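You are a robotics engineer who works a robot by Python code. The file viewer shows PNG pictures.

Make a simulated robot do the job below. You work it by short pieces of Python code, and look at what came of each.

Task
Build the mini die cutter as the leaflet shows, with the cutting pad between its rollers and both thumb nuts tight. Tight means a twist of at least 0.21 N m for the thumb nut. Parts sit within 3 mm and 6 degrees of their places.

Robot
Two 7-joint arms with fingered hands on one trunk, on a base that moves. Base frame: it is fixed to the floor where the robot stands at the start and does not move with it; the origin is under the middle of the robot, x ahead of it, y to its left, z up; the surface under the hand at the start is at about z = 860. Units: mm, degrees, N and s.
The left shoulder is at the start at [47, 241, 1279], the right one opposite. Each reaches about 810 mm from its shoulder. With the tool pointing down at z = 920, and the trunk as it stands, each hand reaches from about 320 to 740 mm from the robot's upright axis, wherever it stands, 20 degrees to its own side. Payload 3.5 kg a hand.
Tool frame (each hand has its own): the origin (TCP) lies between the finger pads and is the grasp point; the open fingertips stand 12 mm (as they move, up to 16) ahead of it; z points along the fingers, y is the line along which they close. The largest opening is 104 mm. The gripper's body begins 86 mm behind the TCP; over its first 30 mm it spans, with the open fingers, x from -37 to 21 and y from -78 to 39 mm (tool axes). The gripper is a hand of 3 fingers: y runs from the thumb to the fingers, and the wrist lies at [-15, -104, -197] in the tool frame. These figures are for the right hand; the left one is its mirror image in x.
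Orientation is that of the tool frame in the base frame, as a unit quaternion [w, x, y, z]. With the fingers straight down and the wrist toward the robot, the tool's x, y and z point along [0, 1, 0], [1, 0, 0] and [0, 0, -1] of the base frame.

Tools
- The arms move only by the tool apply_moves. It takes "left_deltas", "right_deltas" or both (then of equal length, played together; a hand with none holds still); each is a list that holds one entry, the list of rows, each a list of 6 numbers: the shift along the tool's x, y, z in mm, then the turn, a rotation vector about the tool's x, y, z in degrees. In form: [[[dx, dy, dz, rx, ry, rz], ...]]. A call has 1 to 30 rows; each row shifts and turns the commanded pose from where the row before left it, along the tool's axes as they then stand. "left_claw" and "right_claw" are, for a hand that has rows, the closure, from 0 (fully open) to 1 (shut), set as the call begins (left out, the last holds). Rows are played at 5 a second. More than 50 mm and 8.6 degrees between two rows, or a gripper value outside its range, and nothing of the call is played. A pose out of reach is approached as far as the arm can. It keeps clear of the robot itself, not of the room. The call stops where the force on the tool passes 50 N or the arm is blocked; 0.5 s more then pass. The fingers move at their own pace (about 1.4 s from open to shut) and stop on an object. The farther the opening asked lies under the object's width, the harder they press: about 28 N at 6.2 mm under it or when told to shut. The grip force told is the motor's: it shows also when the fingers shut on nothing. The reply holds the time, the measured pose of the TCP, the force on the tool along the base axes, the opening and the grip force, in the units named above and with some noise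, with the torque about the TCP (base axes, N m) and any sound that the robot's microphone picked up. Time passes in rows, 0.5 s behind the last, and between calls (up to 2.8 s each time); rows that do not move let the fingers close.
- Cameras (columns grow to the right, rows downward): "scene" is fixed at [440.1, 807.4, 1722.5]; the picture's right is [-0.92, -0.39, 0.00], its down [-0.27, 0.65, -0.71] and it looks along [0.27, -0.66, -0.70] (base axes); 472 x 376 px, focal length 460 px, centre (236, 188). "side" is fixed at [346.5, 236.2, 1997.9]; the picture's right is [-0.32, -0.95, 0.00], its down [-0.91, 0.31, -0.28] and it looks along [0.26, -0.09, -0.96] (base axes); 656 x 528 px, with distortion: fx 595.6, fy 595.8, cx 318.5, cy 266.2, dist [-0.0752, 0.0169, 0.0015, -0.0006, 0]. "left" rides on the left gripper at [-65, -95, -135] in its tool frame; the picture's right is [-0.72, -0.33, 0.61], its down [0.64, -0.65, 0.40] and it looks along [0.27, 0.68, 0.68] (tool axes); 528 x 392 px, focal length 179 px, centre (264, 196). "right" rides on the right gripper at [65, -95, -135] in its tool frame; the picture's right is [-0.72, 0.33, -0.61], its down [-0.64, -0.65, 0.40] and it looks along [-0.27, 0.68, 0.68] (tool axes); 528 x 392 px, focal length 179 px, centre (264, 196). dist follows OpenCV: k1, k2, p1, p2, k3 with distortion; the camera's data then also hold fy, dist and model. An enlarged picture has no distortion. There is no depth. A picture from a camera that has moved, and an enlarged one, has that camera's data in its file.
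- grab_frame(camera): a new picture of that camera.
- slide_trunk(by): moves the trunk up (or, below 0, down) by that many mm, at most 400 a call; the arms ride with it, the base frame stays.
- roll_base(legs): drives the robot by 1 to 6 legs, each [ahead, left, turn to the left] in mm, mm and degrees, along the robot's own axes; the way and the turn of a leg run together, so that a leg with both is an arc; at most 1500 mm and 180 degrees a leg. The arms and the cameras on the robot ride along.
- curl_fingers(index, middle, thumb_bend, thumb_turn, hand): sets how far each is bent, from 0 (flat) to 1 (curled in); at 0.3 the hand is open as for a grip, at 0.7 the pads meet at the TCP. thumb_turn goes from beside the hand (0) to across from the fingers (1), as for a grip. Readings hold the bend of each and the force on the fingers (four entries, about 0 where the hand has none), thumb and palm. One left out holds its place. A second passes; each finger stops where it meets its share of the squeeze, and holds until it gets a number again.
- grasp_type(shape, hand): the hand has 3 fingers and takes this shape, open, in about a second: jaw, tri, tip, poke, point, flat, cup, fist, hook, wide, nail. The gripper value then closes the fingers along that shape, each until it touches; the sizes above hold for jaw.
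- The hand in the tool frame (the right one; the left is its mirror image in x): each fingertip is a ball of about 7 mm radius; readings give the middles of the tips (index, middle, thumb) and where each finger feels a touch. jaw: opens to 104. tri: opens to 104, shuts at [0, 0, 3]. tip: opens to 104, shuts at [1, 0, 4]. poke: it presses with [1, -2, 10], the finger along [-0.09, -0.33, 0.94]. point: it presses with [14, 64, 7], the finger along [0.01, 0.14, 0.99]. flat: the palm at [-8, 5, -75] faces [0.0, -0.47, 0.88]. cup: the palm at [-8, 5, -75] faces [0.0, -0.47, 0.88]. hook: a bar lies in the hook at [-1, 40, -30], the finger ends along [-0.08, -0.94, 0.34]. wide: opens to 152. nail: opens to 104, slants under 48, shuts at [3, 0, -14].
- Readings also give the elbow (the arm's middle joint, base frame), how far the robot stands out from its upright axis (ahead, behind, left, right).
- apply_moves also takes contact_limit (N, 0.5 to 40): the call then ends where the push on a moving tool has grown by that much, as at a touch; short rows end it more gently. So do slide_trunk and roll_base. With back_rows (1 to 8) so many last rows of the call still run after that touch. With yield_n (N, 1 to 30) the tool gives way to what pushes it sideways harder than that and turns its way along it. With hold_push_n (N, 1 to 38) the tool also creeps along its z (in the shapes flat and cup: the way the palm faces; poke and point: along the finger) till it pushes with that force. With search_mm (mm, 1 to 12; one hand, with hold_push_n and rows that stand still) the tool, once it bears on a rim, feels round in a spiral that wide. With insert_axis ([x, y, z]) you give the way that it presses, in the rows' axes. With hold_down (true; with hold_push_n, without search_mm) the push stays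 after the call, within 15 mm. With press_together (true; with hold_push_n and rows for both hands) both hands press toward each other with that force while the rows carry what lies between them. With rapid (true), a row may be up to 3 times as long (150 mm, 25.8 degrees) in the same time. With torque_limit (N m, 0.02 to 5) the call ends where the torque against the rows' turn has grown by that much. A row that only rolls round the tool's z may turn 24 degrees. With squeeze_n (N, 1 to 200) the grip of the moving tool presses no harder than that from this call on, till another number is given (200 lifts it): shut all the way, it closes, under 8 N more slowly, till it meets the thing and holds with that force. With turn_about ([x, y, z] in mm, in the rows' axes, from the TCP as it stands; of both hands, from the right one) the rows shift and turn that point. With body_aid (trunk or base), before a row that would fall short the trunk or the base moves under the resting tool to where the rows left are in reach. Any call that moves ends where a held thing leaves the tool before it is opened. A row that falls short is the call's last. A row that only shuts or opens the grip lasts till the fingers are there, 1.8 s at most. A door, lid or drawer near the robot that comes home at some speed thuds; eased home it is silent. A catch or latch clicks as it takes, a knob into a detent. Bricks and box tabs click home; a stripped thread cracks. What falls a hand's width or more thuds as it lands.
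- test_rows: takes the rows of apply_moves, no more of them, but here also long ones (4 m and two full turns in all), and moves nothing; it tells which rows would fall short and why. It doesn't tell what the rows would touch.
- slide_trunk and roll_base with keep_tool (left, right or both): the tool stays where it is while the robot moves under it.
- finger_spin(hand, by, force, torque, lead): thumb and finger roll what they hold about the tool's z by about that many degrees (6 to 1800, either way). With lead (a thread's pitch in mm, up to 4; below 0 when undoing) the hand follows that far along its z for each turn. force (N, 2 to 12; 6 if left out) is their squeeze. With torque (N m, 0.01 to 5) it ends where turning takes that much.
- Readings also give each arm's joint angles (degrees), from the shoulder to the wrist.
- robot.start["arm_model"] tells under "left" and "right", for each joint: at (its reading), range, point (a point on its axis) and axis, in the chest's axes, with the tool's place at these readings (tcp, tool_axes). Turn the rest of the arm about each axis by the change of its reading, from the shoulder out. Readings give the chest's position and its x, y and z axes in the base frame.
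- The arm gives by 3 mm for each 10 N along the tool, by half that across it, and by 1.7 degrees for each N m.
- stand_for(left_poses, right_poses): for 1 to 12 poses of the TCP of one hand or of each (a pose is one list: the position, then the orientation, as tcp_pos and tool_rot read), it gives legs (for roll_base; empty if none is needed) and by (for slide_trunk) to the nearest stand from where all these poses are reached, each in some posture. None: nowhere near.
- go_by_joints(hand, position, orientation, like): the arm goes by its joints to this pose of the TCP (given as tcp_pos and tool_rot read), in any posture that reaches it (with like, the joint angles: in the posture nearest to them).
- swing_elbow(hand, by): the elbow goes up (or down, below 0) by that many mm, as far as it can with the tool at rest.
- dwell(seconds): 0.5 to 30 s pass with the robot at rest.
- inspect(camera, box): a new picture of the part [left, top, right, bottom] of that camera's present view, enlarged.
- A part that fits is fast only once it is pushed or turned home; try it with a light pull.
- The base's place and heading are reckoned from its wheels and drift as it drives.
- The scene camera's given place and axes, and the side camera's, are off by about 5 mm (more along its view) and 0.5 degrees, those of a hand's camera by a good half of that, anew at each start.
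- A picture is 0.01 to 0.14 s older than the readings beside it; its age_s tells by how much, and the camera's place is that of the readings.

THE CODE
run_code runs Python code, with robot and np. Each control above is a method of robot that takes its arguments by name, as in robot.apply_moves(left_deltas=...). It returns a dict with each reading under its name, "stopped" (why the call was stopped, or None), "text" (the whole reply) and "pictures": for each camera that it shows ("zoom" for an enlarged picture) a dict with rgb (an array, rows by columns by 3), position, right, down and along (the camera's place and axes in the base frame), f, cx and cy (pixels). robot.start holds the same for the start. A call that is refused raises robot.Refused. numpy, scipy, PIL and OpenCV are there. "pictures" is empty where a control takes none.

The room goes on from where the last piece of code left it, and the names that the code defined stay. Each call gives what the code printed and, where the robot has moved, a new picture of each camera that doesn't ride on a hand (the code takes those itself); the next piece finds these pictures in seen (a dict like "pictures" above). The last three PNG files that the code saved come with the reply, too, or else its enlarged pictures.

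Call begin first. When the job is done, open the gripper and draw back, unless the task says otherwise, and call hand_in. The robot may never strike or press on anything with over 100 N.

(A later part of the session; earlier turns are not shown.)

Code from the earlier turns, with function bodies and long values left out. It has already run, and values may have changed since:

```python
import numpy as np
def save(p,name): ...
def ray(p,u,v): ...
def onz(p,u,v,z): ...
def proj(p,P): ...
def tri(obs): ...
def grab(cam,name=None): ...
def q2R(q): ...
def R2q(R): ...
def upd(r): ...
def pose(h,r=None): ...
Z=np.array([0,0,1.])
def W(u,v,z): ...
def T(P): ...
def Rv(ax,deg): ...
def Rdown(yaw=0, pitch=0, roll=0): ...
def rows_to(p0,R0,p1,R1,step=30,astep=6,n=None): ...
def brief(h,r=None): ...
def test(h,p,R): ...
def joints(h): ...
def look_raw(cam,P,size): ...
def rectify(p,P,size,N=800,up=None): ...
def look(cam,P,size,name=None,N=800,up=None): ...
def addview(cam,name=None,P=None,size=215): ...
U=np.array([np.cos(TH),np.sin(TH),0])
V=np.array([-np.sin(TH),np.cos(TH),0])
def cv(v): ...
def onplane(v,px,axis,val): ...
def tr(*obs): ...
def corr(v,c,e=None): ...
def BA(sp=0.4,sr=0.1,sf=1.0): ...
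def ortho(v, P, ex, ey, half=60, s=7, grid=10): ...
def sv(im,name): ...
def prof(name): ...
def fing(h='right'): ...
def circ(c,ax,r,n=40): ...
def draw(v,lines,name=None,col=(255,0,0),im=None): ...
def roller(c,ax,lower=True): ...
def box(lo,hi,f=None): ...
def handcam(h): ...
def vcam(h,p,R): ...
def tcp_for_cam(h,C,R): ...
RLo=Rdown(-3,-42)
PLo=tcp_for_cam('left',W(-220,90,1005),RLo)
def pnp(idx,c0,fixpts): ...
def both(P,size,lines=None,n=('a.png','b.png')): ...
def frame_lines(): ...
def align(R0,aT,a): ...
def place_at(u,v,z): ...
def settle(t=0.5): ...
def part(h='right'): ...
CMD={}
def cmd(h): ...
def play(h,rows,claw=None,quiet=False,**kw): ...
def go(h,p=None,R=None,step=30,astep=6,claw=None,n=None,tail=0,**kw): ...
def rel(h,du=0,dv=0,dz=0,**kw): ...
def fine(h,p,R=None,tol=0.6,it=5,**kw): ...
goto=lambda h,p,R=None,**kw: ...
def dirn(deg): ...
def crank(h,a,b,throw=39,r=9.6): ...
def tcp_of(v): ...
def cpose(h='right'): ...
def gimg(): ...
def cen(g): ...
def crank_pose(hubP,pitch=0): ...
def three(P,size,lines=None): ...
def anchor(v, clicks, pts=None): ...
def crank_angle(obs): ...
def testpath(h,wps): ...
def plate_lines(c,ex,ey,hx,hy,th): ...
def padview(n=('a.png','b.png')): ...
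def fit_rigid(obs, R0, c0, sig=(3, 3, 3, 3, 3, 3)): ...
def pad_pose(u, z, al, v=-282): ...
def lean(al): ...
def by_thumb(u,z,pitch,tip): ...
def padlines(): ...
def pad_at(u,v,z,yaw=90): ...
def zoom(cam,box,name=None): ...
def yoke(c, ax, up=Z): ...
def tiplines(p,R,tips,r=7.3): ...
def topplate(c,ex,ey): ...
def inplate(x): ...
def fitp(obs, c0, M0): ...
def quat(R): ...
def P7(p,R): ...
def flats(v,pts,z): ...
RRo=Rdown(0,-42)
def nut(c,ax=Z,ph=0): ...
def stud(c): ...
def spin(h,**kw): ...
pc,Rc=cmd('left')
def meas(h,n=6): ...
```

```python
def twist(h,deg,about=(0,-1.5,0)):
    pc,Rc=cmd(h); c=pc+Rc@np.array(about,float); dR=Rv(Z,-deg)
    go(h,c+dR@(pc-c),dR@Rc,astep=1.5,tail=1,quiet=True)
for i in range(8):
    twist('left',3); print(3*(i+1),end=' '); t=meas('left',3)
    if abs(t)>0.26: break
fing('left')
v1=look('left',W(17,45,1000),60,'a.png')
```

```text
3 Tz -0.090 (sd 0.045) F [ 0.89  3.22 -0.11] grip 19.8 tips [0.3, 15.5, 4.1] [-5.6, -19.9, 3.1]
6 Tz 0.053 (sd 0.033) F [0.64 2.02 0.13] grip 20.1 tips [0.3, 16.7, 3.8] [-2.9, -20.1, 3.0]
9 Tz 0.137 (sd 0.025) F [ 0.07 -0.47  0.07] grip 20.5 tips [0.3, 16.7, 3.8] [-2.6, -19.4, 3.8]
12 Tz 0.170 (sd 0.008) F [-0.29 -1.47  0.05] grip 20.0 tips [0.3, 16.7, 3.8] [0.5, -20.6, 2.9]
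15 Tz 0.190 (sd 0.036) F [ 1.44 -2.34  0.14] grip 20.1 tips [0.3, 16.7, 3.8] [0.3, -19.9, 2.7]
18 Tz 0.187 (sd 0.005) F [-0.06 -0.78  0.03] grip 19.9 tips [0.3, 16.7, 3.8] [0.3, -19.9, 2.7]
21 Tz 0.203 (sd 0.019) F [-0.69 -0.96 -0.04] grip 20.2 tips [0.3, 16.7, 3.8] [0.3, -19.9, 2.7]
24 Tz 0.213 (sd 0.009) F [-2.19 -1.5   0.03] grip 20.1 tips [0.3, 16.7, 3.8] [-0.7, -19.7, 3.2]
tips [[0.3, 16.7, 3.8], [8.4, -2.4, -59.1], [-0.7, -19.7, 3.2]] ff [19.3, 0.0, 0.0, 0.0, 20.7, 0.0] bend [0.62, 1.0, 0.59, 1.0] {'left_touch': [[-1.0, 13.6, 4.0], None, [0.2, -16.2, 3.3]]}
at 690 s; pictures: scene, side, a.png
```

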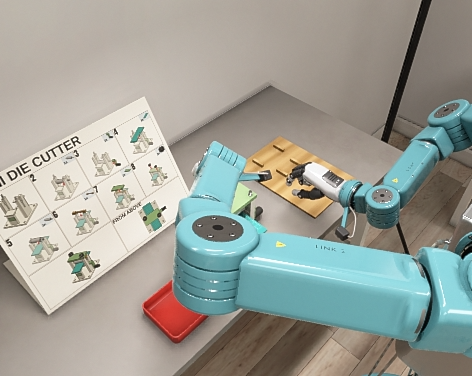

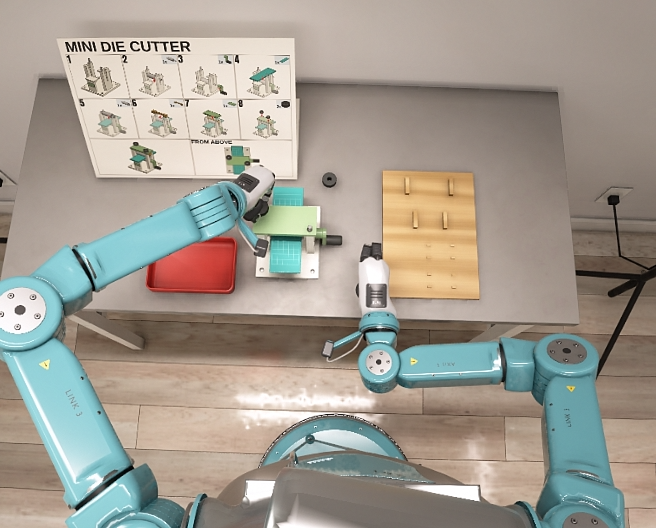

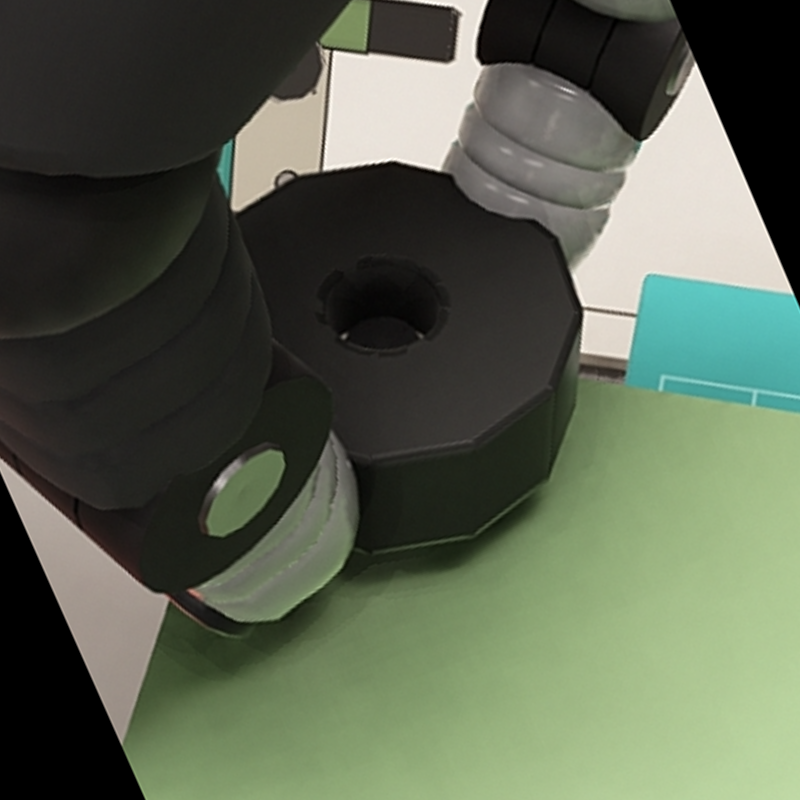

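```python
pc,Rc=cmd('left'); testpath('left',[(pc,Rv(Z,-30)@Rc)])
for i in range(10):
    twist('left',3); print(24+3*(i+1),end=' '); t=meas('left',4)
    if abs(t)>0.29: break
brief('left'); fing('left')
v1=look('left',W(17,45,1000),60,'a.png')
```

```text
2 every row is in reach
27 Tz 0.220 (sd 0.007) F [-0.93 -0.7   0.14] grip 19.5 tips [0.3, 16.7, 3.8] [-0.7, -19.7, 3.2]
30 Tz 0.215 (sd 0.005) F [-1.27 -2.65  0.01] grip 19.6 tips [0.3, 16.7, 3.8] [-0.7, -19.7, 3.2]
33 Tz 0.242 (sd 0.019) F [-2.23 -2.54  0.01] grip 20.4 tips [0.3, 16.7, 3.8] [-0.7, -19.7, 3.2]
36 Tz 0.255 (sd 0.022) F [-2.84 -1.1   0.03] grip 20.0 tips [0.3, 16.7, 3.8] [-0.3, -19.4, 2.6]
39 Tz 0.275 (sd 0.009) F [-3.3  -1.48 -0.07] grip 19.8 tips [0.3, 16.7, 3.8] [-0.3, -19.4, 2.6]
42 Tz 0.283 (sd 0.008) F [-1.93 -0.73 -0.15] grip 20.1 tips [-0.5, 17.4, 3.6] [-0.3, -19.4, 2.6]
45 Tz 0.278 (sd 0.013) F [-2.02 -0.68  0.14] grip 19.7 tips [-0.5, 17.4, 3.6] [-0.3, -19.4, 2.6]
48 Tz 0.290 (sd 0.021) F [-2.08 -0.72  0.12] grip 20.5 tips [-0.5, 17.4, 3.6] [-0.3, -19.4, 2.6]
left T [  17.79   43.79 1005.4 ] rot(UVZ) [ -0.04  -0.26 -47.37] F [-2.28 -0.76  0.1 ] Tq [-0.01 -0.    0.31] open 20.2 grip 20.5 stop None
tips [[-0.5, 17.4, 3.6], [8.4, -2.4, -59.1], [-0.3, -19.4, 2.6]] ff [20.4, 0.0, 0.0, 0.0, 21.2, 0.1] bend [0.62, 1.0, 0.6, 1.0] {'left_touch': [[-1.1, 12.9, 3.8], None, [0.8, -15.5, 3.4]]}
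at 712 s; pictures: scene, side, a.png
```

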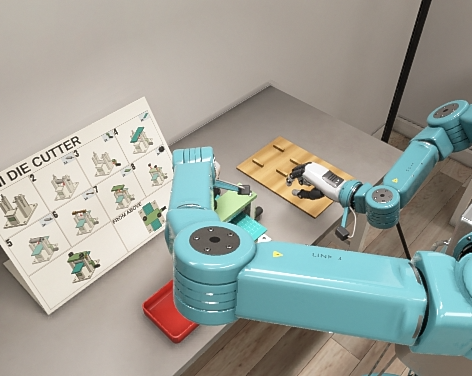

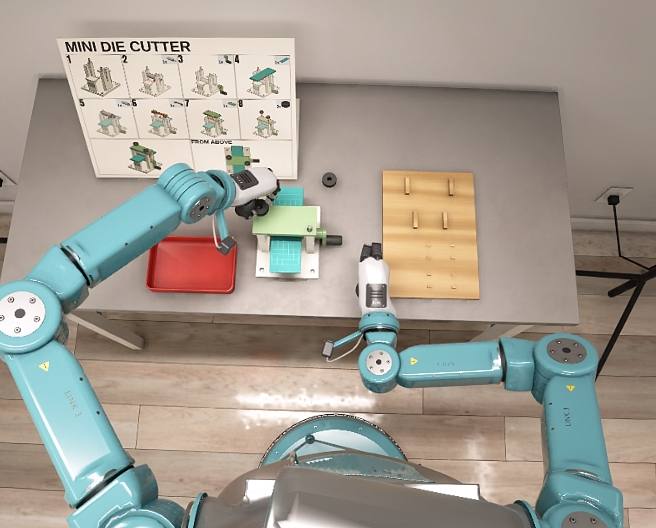

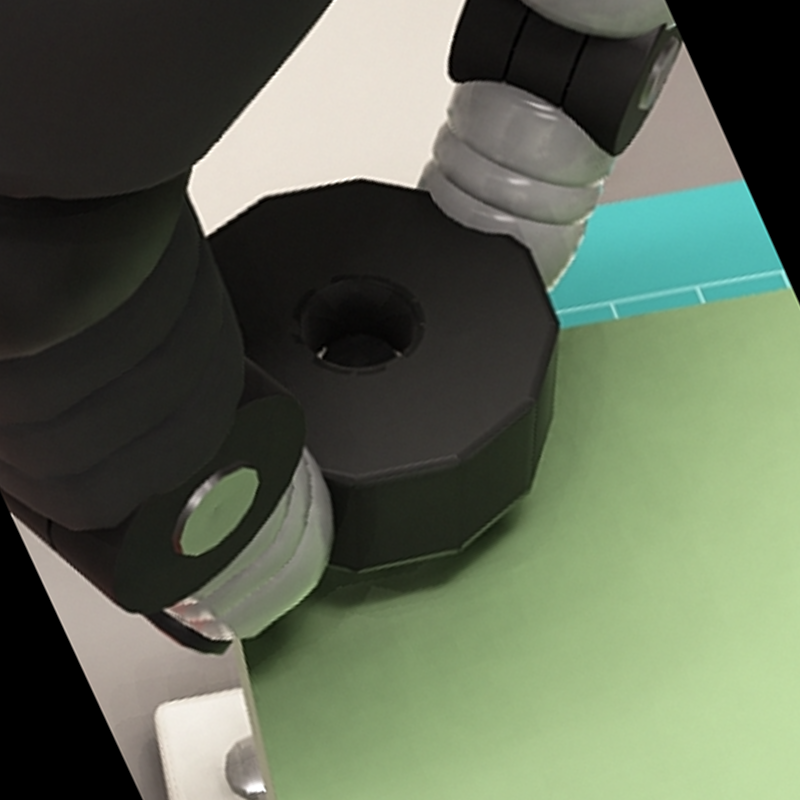

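```python
for i in range(2):
    twist('left',3); t=meas('left',5)
play('left',[[0]*6]*5,0.58,squeeze_n=200); fing('left'); meas('left',4)
pc,Rc=cmd('left')
go('left',pc+Z*40,Rc,step=6,contact_limit=3)
settle(0.5)
v2=look('right',W(0,0,985),150,'a.png'); v1=look('left',W(10,30,995),110,'b.png')
```

```text
Tz 0.326 (sd 0.014) F [-3.61 -1.69  0.02] grip 20.0 tips [-0.5, 16.0, 4.1] [0.1, -20.6, 2.8]
Tz 0.330 (sd 0.022) F [-4.95 -3.38 -0.08] grip 19.6 tips [-0.5, 16.0, 4.1] [0.1, -20.6, 2.8]
left T [  18.38   43.91 1004.3 ] rot(UVZ) [ -0.04  -0.26 -53.54] F [-0.45 -0.49 -0.7 ] Tq [ 0.06 -0.01  0.02] open 43.8 grip 0.1 stop None
   > left joints allow a turn about the tool's z of: [50.0, -10.0]
tips [[0.1, 27.8, 3.5], [8.8, -3.6, -46.7], [0.2, -29.9, 2.7]] ff [0.1, 0.1, 0.0, 0.1, 0.0, 0.1] bend [0.52, 0.93, 0.53, 1.0] {}
Tz 0.015 (sd 0.015) F [-0.03 -0.11 -0.05] grip 0.1 tips [0.1, 27.8, 3.5] [0.2, -29.9, 2.7]
left T [  17.62   43.4  1046.1 ] rot(UVZ) [  0.1   -0.07 -53.99] F [-0.24 -0.2   0.2 ] Tq [0.01 0.01 0.01] open 43.8 grip 0.1 stop None
   > left joints allow a turn about the tool's z of: [60.0, -170.0]
at 727 s; pictures: scene, side, a.png, b.png
```

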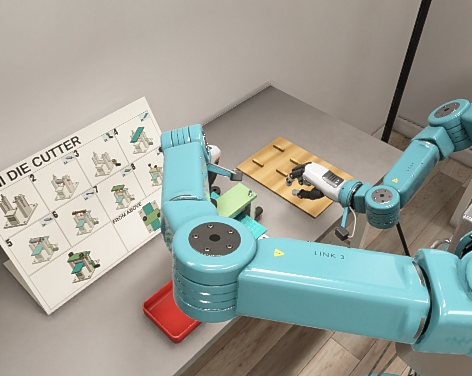

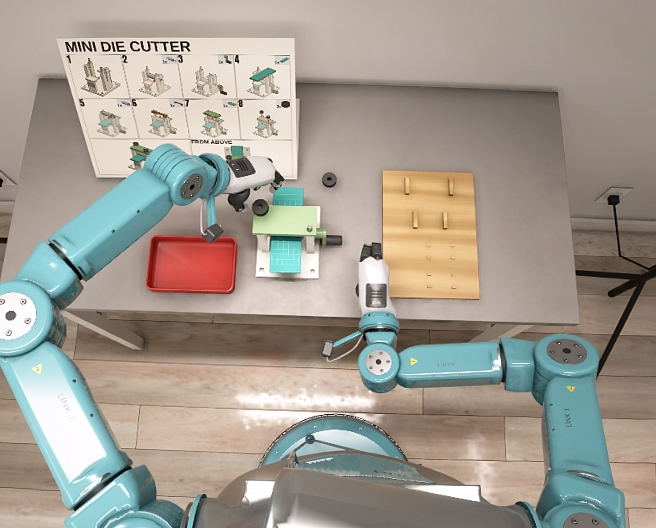

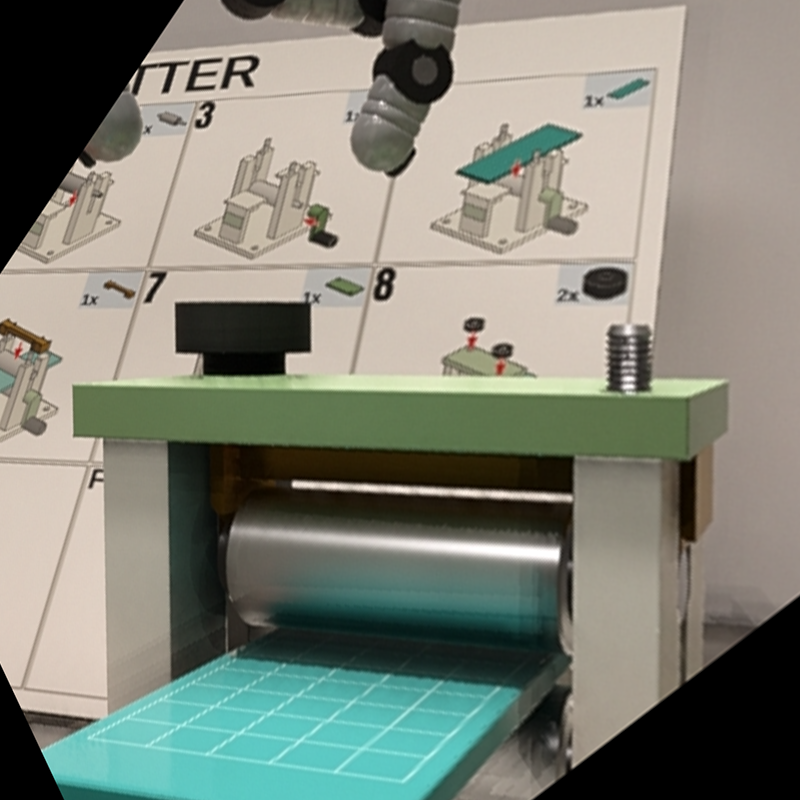

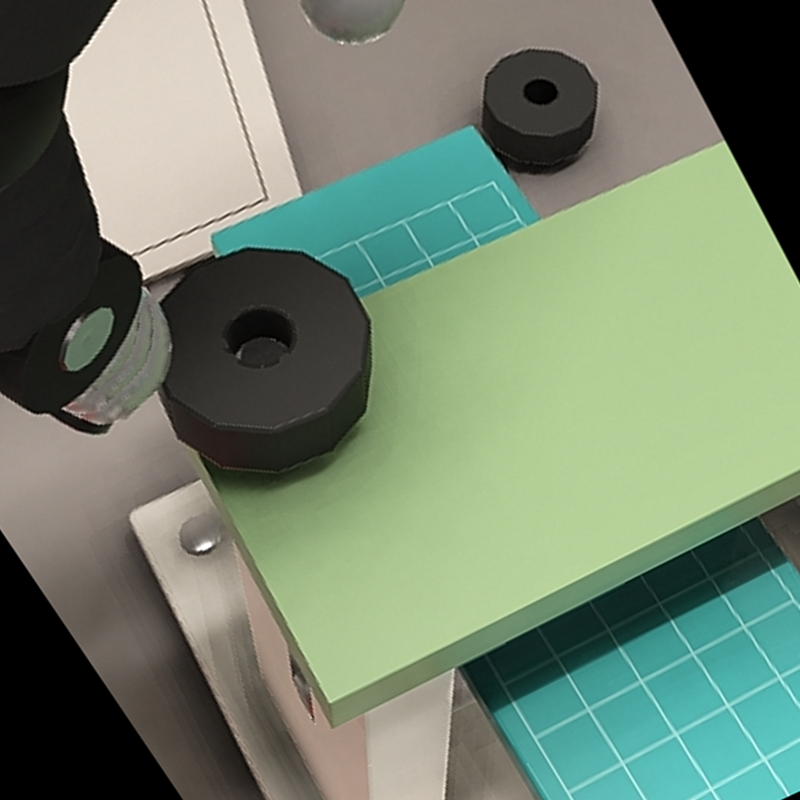

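```python
go('left',W(10,230,1060),Rdown(-10),step=25,astep=6)
go('right',W(-50,-170,1030),RRo,step=20)
go('right',W(40,-170,1050),Rdown(40),step=25,astep=6)
settle(0.5)
r=robot.roll_base(legs=[[90,110,0]],keep_tool='both'); upd(r); CMD.clear(); print(r['stopped'],r['robot x, y, heading'])
settle(0.5); brief('left'); brief('right'); joints('left'); joints('right')
testpath('right',[(W(132,-78,1000),Rdown(56.5)),(W(132,-78,872),Rdown(56.5)),(W(132,-78,1060),Rdown(56.5)),(W(-17,-45,1050),Rdown(30)),(W(-17,-45,1003),Rdown(30)),(W(-17,-45,1003),Rdown(-20))])
testpath('left',[(W(-40,200,1020),RLo),(PLo,RLo)])
```

```text
left T [  13.42  229.72 1060.7 ] rot(UVZ) [ -0.03   0.16 -10.64] F [ 1.08 -0.02  1.3 ] Tq [-0.    0.01  0.01] open 43.8 grip 0.2 stop None
   > left joints allow a turn about the tool's z of: [80.0, -140.0]
right T [ -49.37 -170.38 1029.6 ] rot(UVZ) [ -0.02 -41.77   0.03] F [ 0.35 -0.08  0.  ] Tq [-0.02  0.   -0.03] open 8.9 grip 0.0 stop None
   > right joints allow a turn about the tool's z of: [70.0, -110.0]
right T [  40.31 -169.13 1049.7 ] rot(UVZ) [ 0.    0.   39.91] F [-0.07  0.19  0.4 ] Tq [0.02 0.03 0.01] open 8.8 grip 0.1 stop None
   > right joints allow a turn about the tool's z of: [110.0, -50.0]
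None [283.8, 319.2, -20.9]
left T [  11.38  232.26 1060.5 ] rot(UVZ) [  0.07   0.09 -10.23] F [-0.39  1.03 -0.2 ] Tq [0.02 0.01 0.  ] open 43.8 grip 0.1 stop None
right T [  38.98 -166.21 1049.9 ] rot(UVZ) [-0.1   0.07 39.91] F [ 0.74 -0.25  0.3 ] Tq [-0.01 -0.01 -0.02] open 8.8 grip 0.0 stop None
left [106.9, 62.4, -110.4, 122.6, 57.6, -57.5, 61.3] elbow [-252.5   484.91 1311.  ]
right [87.4, 50.8, -88.4, 108.9, 70.9, -53.1, 23.1] elbow [-203.78 -465.71 1260.4 ]
11 every row is in reach
3 every row is in reach
at 737 s; pictures: scene, side
```

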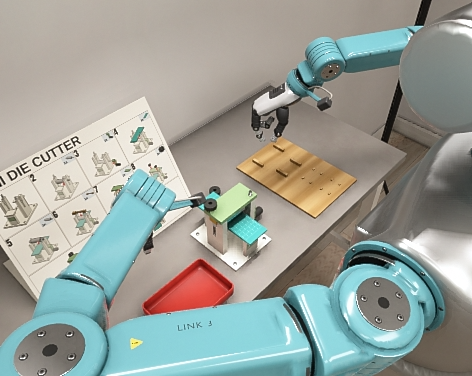

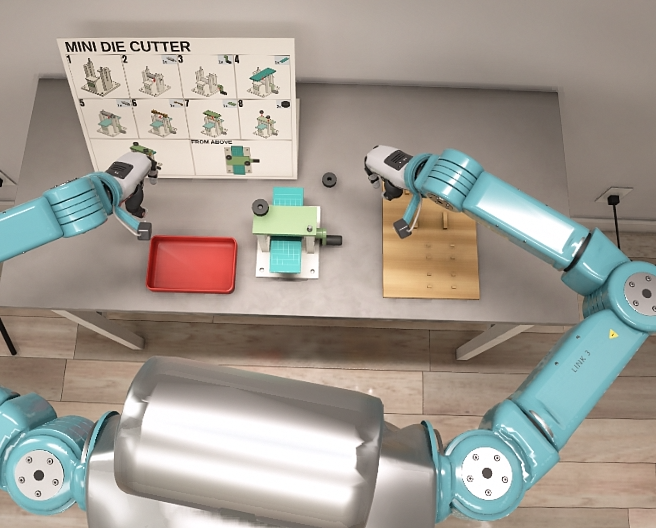

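```python
Rn_=Rdown(56.5)
go('right',W(125,-95,1020),Rn_,step=20,claw=0.58)
go('right',W(131,-80,925),Rn_,step=10,contact_limit=3)
settle(0.5); brief('right'); fing('right')
v1=look('right',W(132,-78,890),110,'a.png'); v3=look('side',W(132,-78,890),130,'b.png'); v2=look('scene',W(132,-78,890),130,'c.png')
```

```text
right T [ 124.32  -94.89 1020.3 ] rot(UVZ) [ 0.17  0.03 56.54] F [ 0.51  0.62 -1.4 ] Tq [0.01 0.   0.01] open 42.4 grip 0.1 stop None
   > right joints allow a turn about the tool's z of: [140.0, -40.0]
right T [131.43 -78.24 924.2 ] rot(UVZ) [ 0.1  -0.07 56.54] F [0.28 0.11 0.3 ] Tq [-0.02 -0.01  0.  ] open 42.4 grip 0.1 stop None
   > right joints allow a turn about the tool's z of: [120.0, -30.0]
right T [131.43 -78.24 924.5 ] rot(UVZ) [ 0.1  -0.07 56.54] F [-0.02 -0.22  0.7 ] Tq [0.01 0.   0.01] open 42.4 grip 0.1 stop None
tips [[0.1, 29.5, 4.3], [-8.9, -4.5, -47.4], [-0.3, -29.8, 2.8]] ff [0.1, 0.1, 0.1, 0.0, 0.0, 0.0] bend [0.53, 0.93, 0.54, 1.0] {}
at 743 s; pictures: scene, side, a.png, b.png, c.png
```

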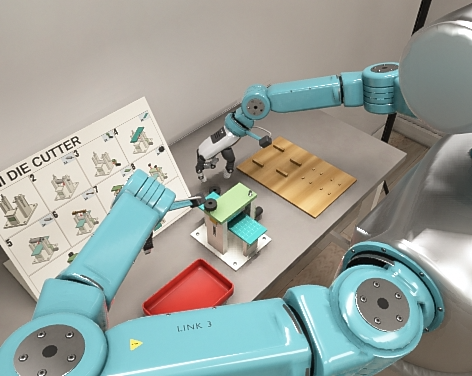

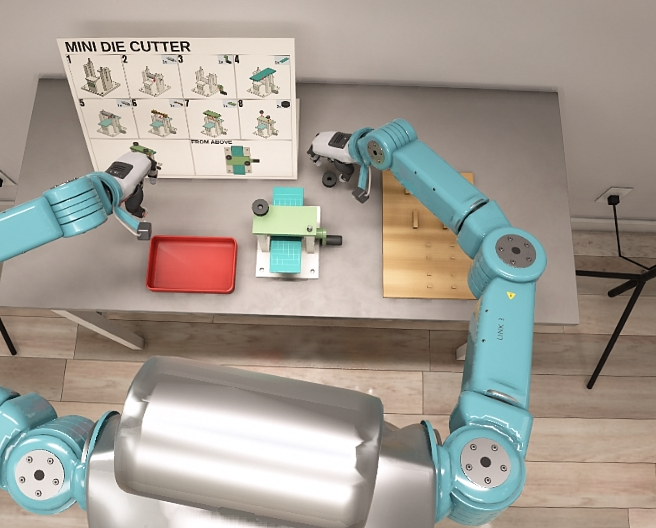

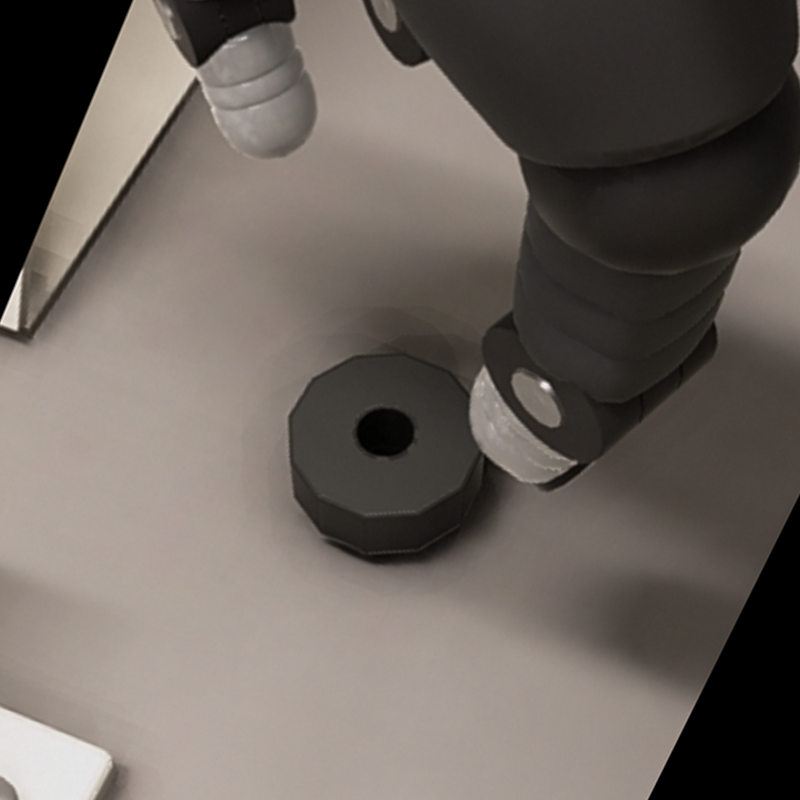

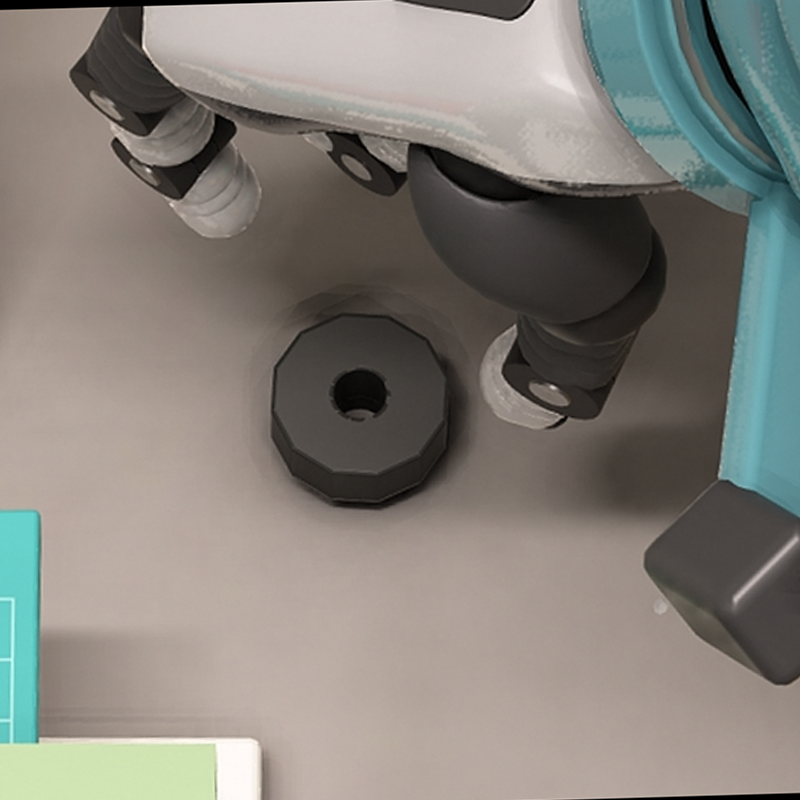

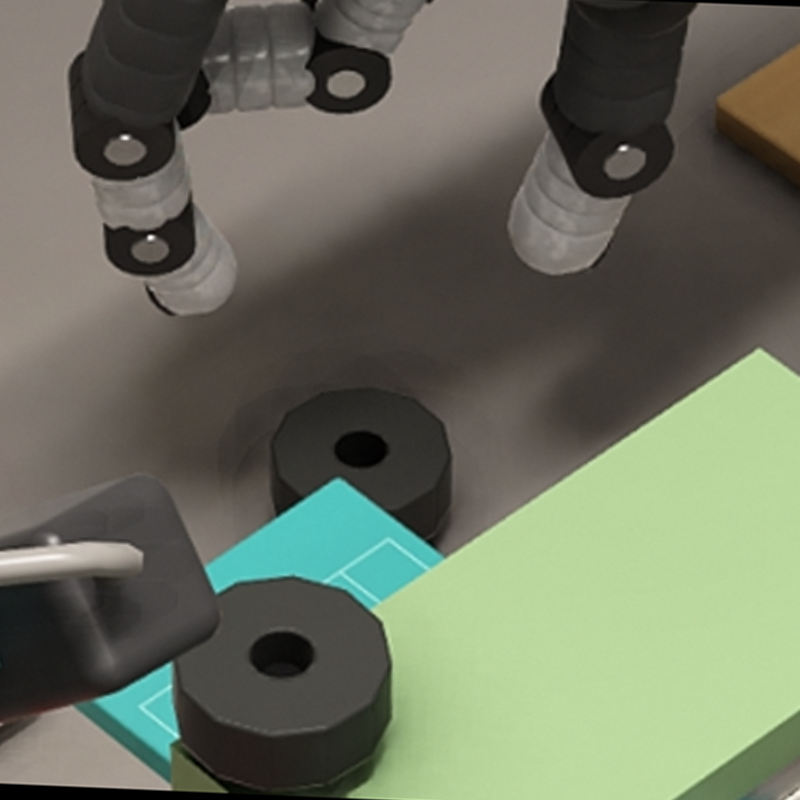

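```python
a=tr((v3,(360,394)),(v2,(361,449)));b=tr((v3,(217,193)),(v2,(193,270)));c=tr((v3,(526,383)),(v2,(555,228)))
print(a,b,c); m=(b[0]+c[0])/2; print('mid',m,'mid - nut',m-a[0])
p,R=pose('right'); print('reading mid',T(p+R@np.array([-0.1,-0.15,3.55])))
print('right cam nut',onplane(v1,(385,431),'z',875))
print(tr((v1,(266,108)),(v3,(217,193)),(v2,(193,270))))
```

```text
(array([130.79, -78.01, 875.45]), [0.6, 0.6]) (array([145.84, -55.28, 919.55]), [0.92, 0.92]) (array([ 113.55, -103.64,  919.39]), [0.18, 0.18])
mid [129.69 -79.46 919.47] mid - nut [-1.09 -1.45 44.02]
reading mid [131.44 -78.41 920.95]
right cam nut [133.58 -76.19 875.  ]
(array([145.26, -54.71, 921.47]), [1.06, 0.62, 1.57])
at 743 s; pictures: none, as the robot has not moved
```

```python
pc,Rc=cmd('right')
go('right',pc+U*1.1+V*1.4-Z*34,Rc,step=6,contact_limit=3)
pc,Rc=cmd('right')
go('right',pc-Z*15,Rc,step=2.5,contact_limit=2.5)
settle(0.5); brief('right'); fing('right')
v1=look('right',W(132,-78,872),80,'a.png'); v3=look('side',W(132,-78,872),90,'b.png'); v2=look('scene',W(132,-78,872),90,'c.png')
```

```text
right T [132.   -76.63 890.7 ] rot(UVZ) [ 0.1  -0.07 56.54] F [-0.03 -0.76  0.2 ] Tq [-0.01  0.01 -0.04] open 42.4 grip 0.1 stop None
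   > right joints allow a turn about the tool's z of: [0.0, -20.0]
right T [131.49 -79.5  875.8 ] rot(UVZ) [ 0.07  0.1  56.54] F [-0.46  0.36  0.  ] Tq [-0.02 -0.04 -0.01] open 42.4 grip 0.1 stop None
   > right joints allow a turn about the tool's z of: [0.0, -20.0]
right T [131.48 -79.19 876.  ] rot(UVZ) [ 0.1  -0.07 56.54] F [-0.56 -0.21 -0.1 ] Tq [-0.02 -0.01  0.01] open 42.4 grip 0.0 stop None
tips [[0.1, 29.5, 4.3], [-8.9, -4.5, -47.4], [-0.3, -29.8, 2.8]] ff [0.0, 0.0, 0.0, 0.1, 0.0, 0.0] bend [0.53, 0.93, 0.54, 1.0] {}
at 747 s; pictures: scene, side, a.png, b.png, c.png
```

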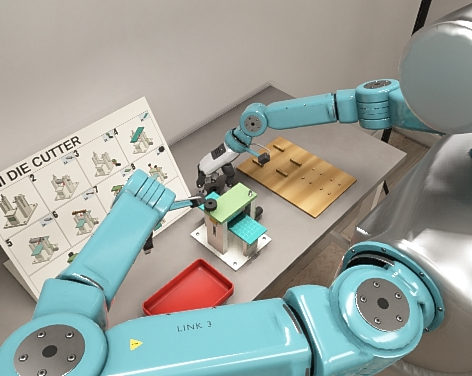

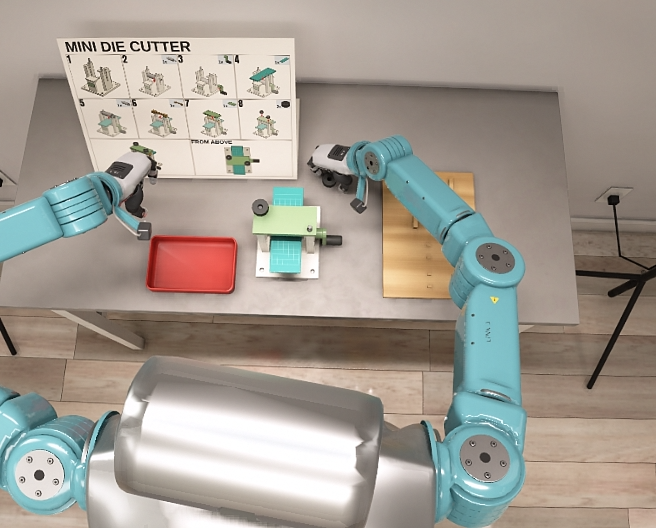

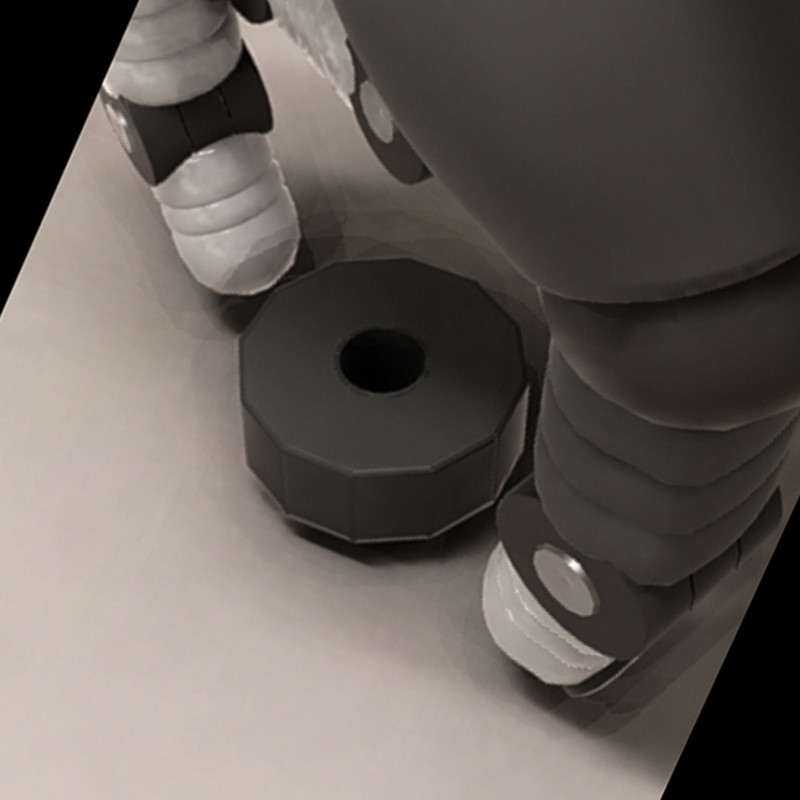

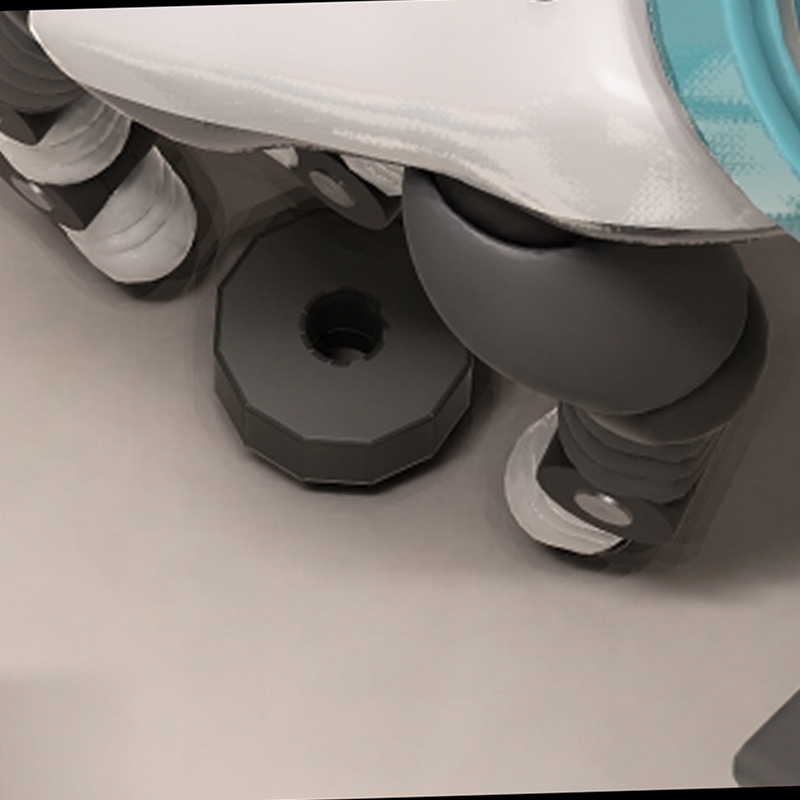

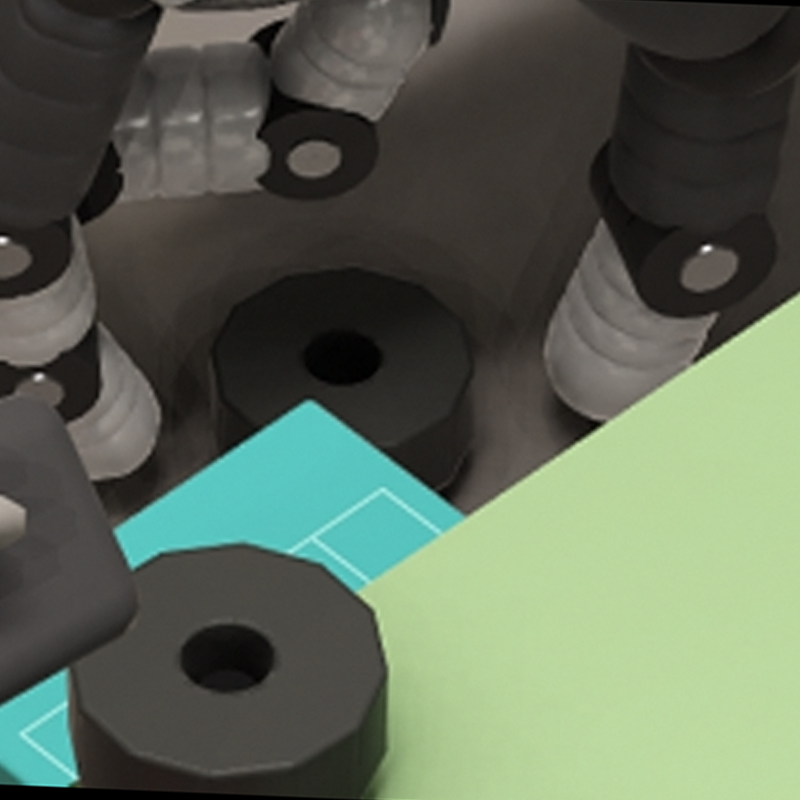

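```python
for name,obsf in [('fixed',lambda s,c,r:tr((v3,s),(v2,c))),('hand+side',lambda s,c,r:tr((v3,s),(v1,r)))]:
    a=obsf((344,327),(342,357),(383,360)); b=obsf((134,220),(98,416),(238,232)); c=obsf((568,490),(610,357),(558,608))
    m=(b[0]+c[0])/2; print(name,a,b,c,'\n  mid - nut in tool',np.round(Rn_.T@(W(*m)-W(*a[0])),2))
```

```text
fixed (array([130.79, -78.06, 875.34]), [0.42, 0.42]) (array([145.39, -54.64, 871.58]), [0.69, 0.69]) (array([ 113.17, -102.79,  871.14]), [0.0, 0.0]) 
  mid - nut in tool [ 0.9  -1.38  3.98]
hand+side (array([129.95, -77.93, 878.29]), [0.05, 0.05]) (array([145.63, -54.39, 872.58]), [0.02, 0.02]) (array([ 112.13, -102.69,  873.55]), [0.03, 0.03]) 
  mid - nut in tool [ 0.56 -1.1   5.23]
at 747 s; pictures: none, as the robot has not moved
```

```python
play('right',[[-0.7,0.8,0.7,0,0,0],[0]*6])
play('right',[[0]*6]*9,1.0,squeeze_n=4); fing('right')
play('right',[[0]*6]*3,1.0,squeeze_n=7); fing('right')
pc,Rc=cmd('right')
go('right',pc+Z*25,Rc,step=5,contact_limit=5); settle(0.5); brief('right'); fing('right')
v1=look('right',W(132,-78,897),80,'a.png'); v3=look('side',W(132,-78,897),90,'b.png')
```

```text
right T [133.44 -77.9  873.3 ] rot(UVZ) [ 0.07  0.1  56.54] F [ 0.7  -0.16 -0.4 ] Tq [0.   0.   0.01] open 42.4 grip 0.0 stop None
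   > right joints allow a turn about the tool's z of: [0.0, -20.0]
right T [133.35 -77.93 873.3 ] rot(UVZ) [ 0.1  -0.07 56.54] F [0.52 0.31 0.4 ] Tq [ 0.   -0.01  0.  ] open 24.7 grip 4.6 stop None
   > right joints allow a turn about the tool's z of: [0.0, -20.0]
tips [[0.0, 20.5, 3.7], [-9.1, -3.5, -55.0], [-0.1, -19.0, 2.7]] ff [3.9, 0.1, 0.0, 0.0, 3.7, 0.1] bend [0.6, 0.98, 0.61, 1.0] {'right_touch': [[0.2, 14.9, 4.1], None, [-0.4, -13.8, 3.1]]}
right T [133.35 -77.93 873.3 ] rot(UVZ) [ 0.07  0.1  56.54] F [ 0.03 -0.63 -1.1 ] Tq [ 0.02  0.01 -0.03] open 24.3 grip 7.0 stop None
   > right joints allow a turn about the tool's z of: [0.0, -20.0]
tips [[0.5, 19.1, 3.7], [-9.3, -1.2, -57.5], [-0.1, -19.0, 2.7]] ff [5.8, 0.2, 0.0, 0.0, 5.8, 0.0] bend [0.6, 1.0, 0.61, 1.0] {'right_touch': [[0.1, 16.2, 3.9], None, [-0.3, -12.3, 3.2]]}
right T [132.78 -77.83 898.2 ] rot(UVZ) [ 0.1  -0.07 56.59] F [ 0.96  0.58 -0.4 ] Tq [-0.01 -0.01  0.  ] open 24.3 grip 6.8 stop None
   > right joints allow a turn about the tool's z of: [0.0, -20.0]
right T [132.71 -77.65 898.  ] rot(UVZ) [ 0.26 -0.04 56.59] F [ 0.63  0.03 -1.1 ] Tq [-0.04  0.03  0.01] open 24.3 grip 7.3 stop None
tips [[0.5, 19.1, 3.7], [-7.7, -2.1, -57.8], [-0.1, -19.0, 2.7]] ff [5.9, 0.0, 0.0, 0.0, 5.8, 0.0] bend [0.6, 1.0, 0.61, 1.0] {'right_touch': [[-0.6, 14.2, 3.5], None, [-0.9, -12.6, 2.9]]}
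at 753 s; pictures: scene, side, a.png, b.png
```

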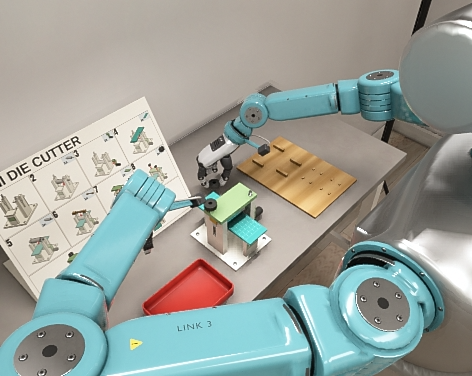

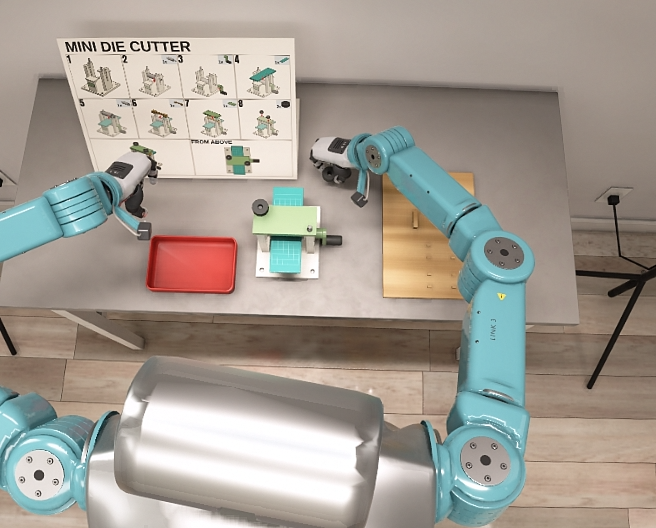

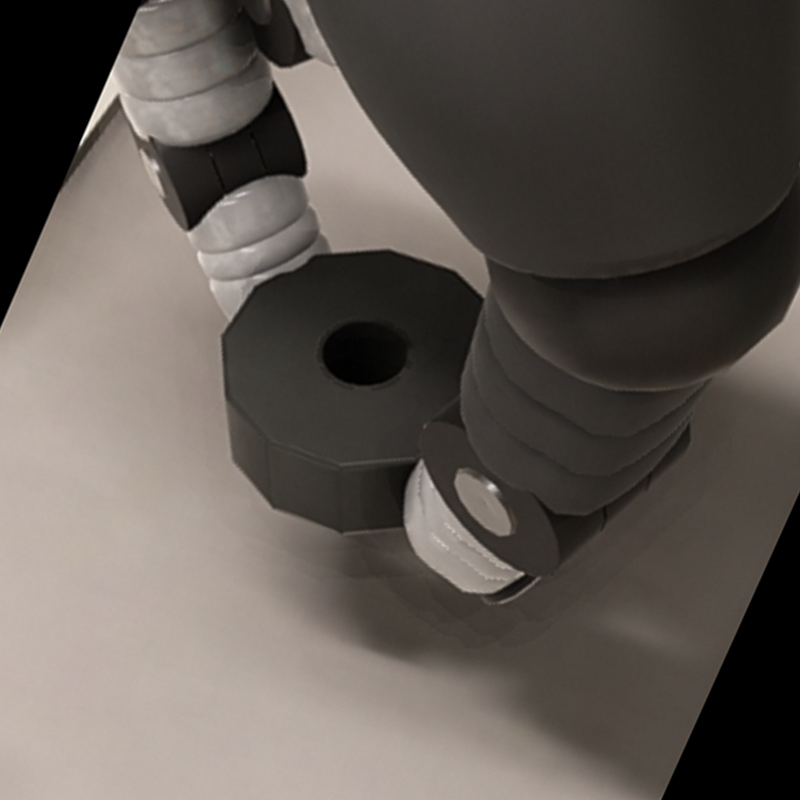

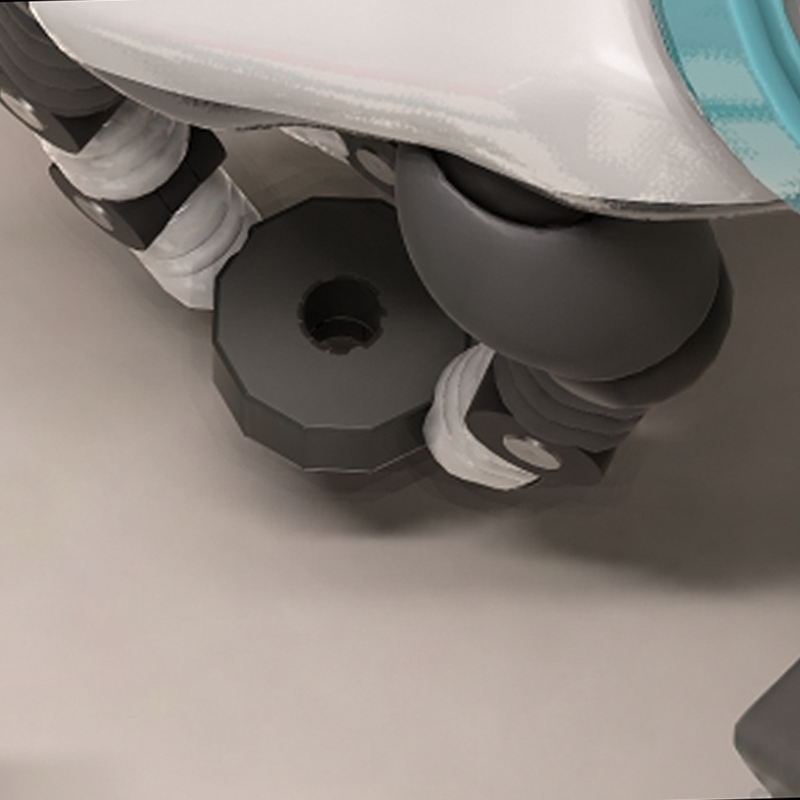

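```python
go('right',W(130,-85,1050),Rn_,step=20)
go('left',W(-40,200,1020),RLo,step=20,astep=5,claw=0.9)
go('left',PLo,RLo,step=15,contact_limit=3); joints('left')
go('right',W(-15.5,-44,1050),Rn_,step=20)
go('right',W(-15.5,-44,1030),Rn_,step=6,contact_limit=3)
settle(0.5); brief('right'); fing('right'); joints('right')
v1=look('right',W(-17,-45,1012),80,'a.png'); v2=look('left',W(-17,-45,1012),70,'b.png'); v3=look('side',W(-17,-45,1012),90,'c.png')
```

```text
right T [ 130.72  -85.05 1050.1 ] rot(UVZ) [ 0.03 -0.17 56.59] F [-0.08 -0.35 -0.2 ] Tq [0.03 0.04 0.03] open 24.3 grip 7.1 stop None
   > right joints allow a turn about the tool's z of: [130.0, -40.0]
left T [ -40.52  201.68 1019.2 ] rot(UVZ) [ -1.   -42.    -2.96] F [-0.57  0.64  0.3 ] Tq [ 0.01  0.01 -0.01] open 10.6 grip 0.1 stop None
   > left joints allow a turn about the tool's z of: [80.0, -100.0]
left T [-55.46 146.17 965.7 ] rot(UVZ) [ -1.17 -42.03  -2.96] F [ 0.51 -0.77  0.1 ] Tq [0.02 0.01 0.  ] open 10.6 grip 0.0 stop None
   > left joints allow a turn about the tool's z of: [100.0, -100.0]
left [61.7, 45.8, -118.8, 131.9, -41.4, -94.5, 108.9] elbow [-228.03  429.93 1152.1 ]
right T [ -15.84  -44.57 1050.4 ] rot(UVZ) [-0.14 -0.2  56.44] F [ 0.85  0.01 -0.2 ] Tq [ 0.01 -0.02  0.01] open 25.1 grip 6.6 stop None
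   > right joints allow a turn about the tool's z of: [150.0, -180.0]
right T [ -14.64  -45.19 1031.8 ] rot(UVZ) [ 0.03 -0.17 56.44] F [-0.68 -0.47 -0.3 ] Tq [0.02 0.02 0.01] open 25.1 grip 6.6 stop None
   > right joints allow a turn about the tool's z of: [150.0, -180.0]
right T [ -14.45  -45.11 1031.6 ] rot(UVZ) [ 0.03 -0.17 56.44] F [-0.04  0.09  0.6 ] Tq [-0.02  0.03 -0.01] open 25.1 grip 7.5 stop None
tips [[1.4, 18.7, 4.2], [-9.1, -2.1, -57.9], [0.3, -18.7, 2.5]] ff [6.3, 0.1, 0.0, 0.1, 6.3, 0.0] bend [0.6, 1.0, 0.61, 1.0] {'right_touch': [[1.6, 14.8, 3.6], None, [-0.3, -12.6, 3.4]]}
right [86.4, 35.7, -91.7, 111.5, 66.9, -52.1, 25.2] elbow [-153.48 -403.84 1248.3 ]
at 765 s; pictures: scene, side, a.png, b.png, c.png
```

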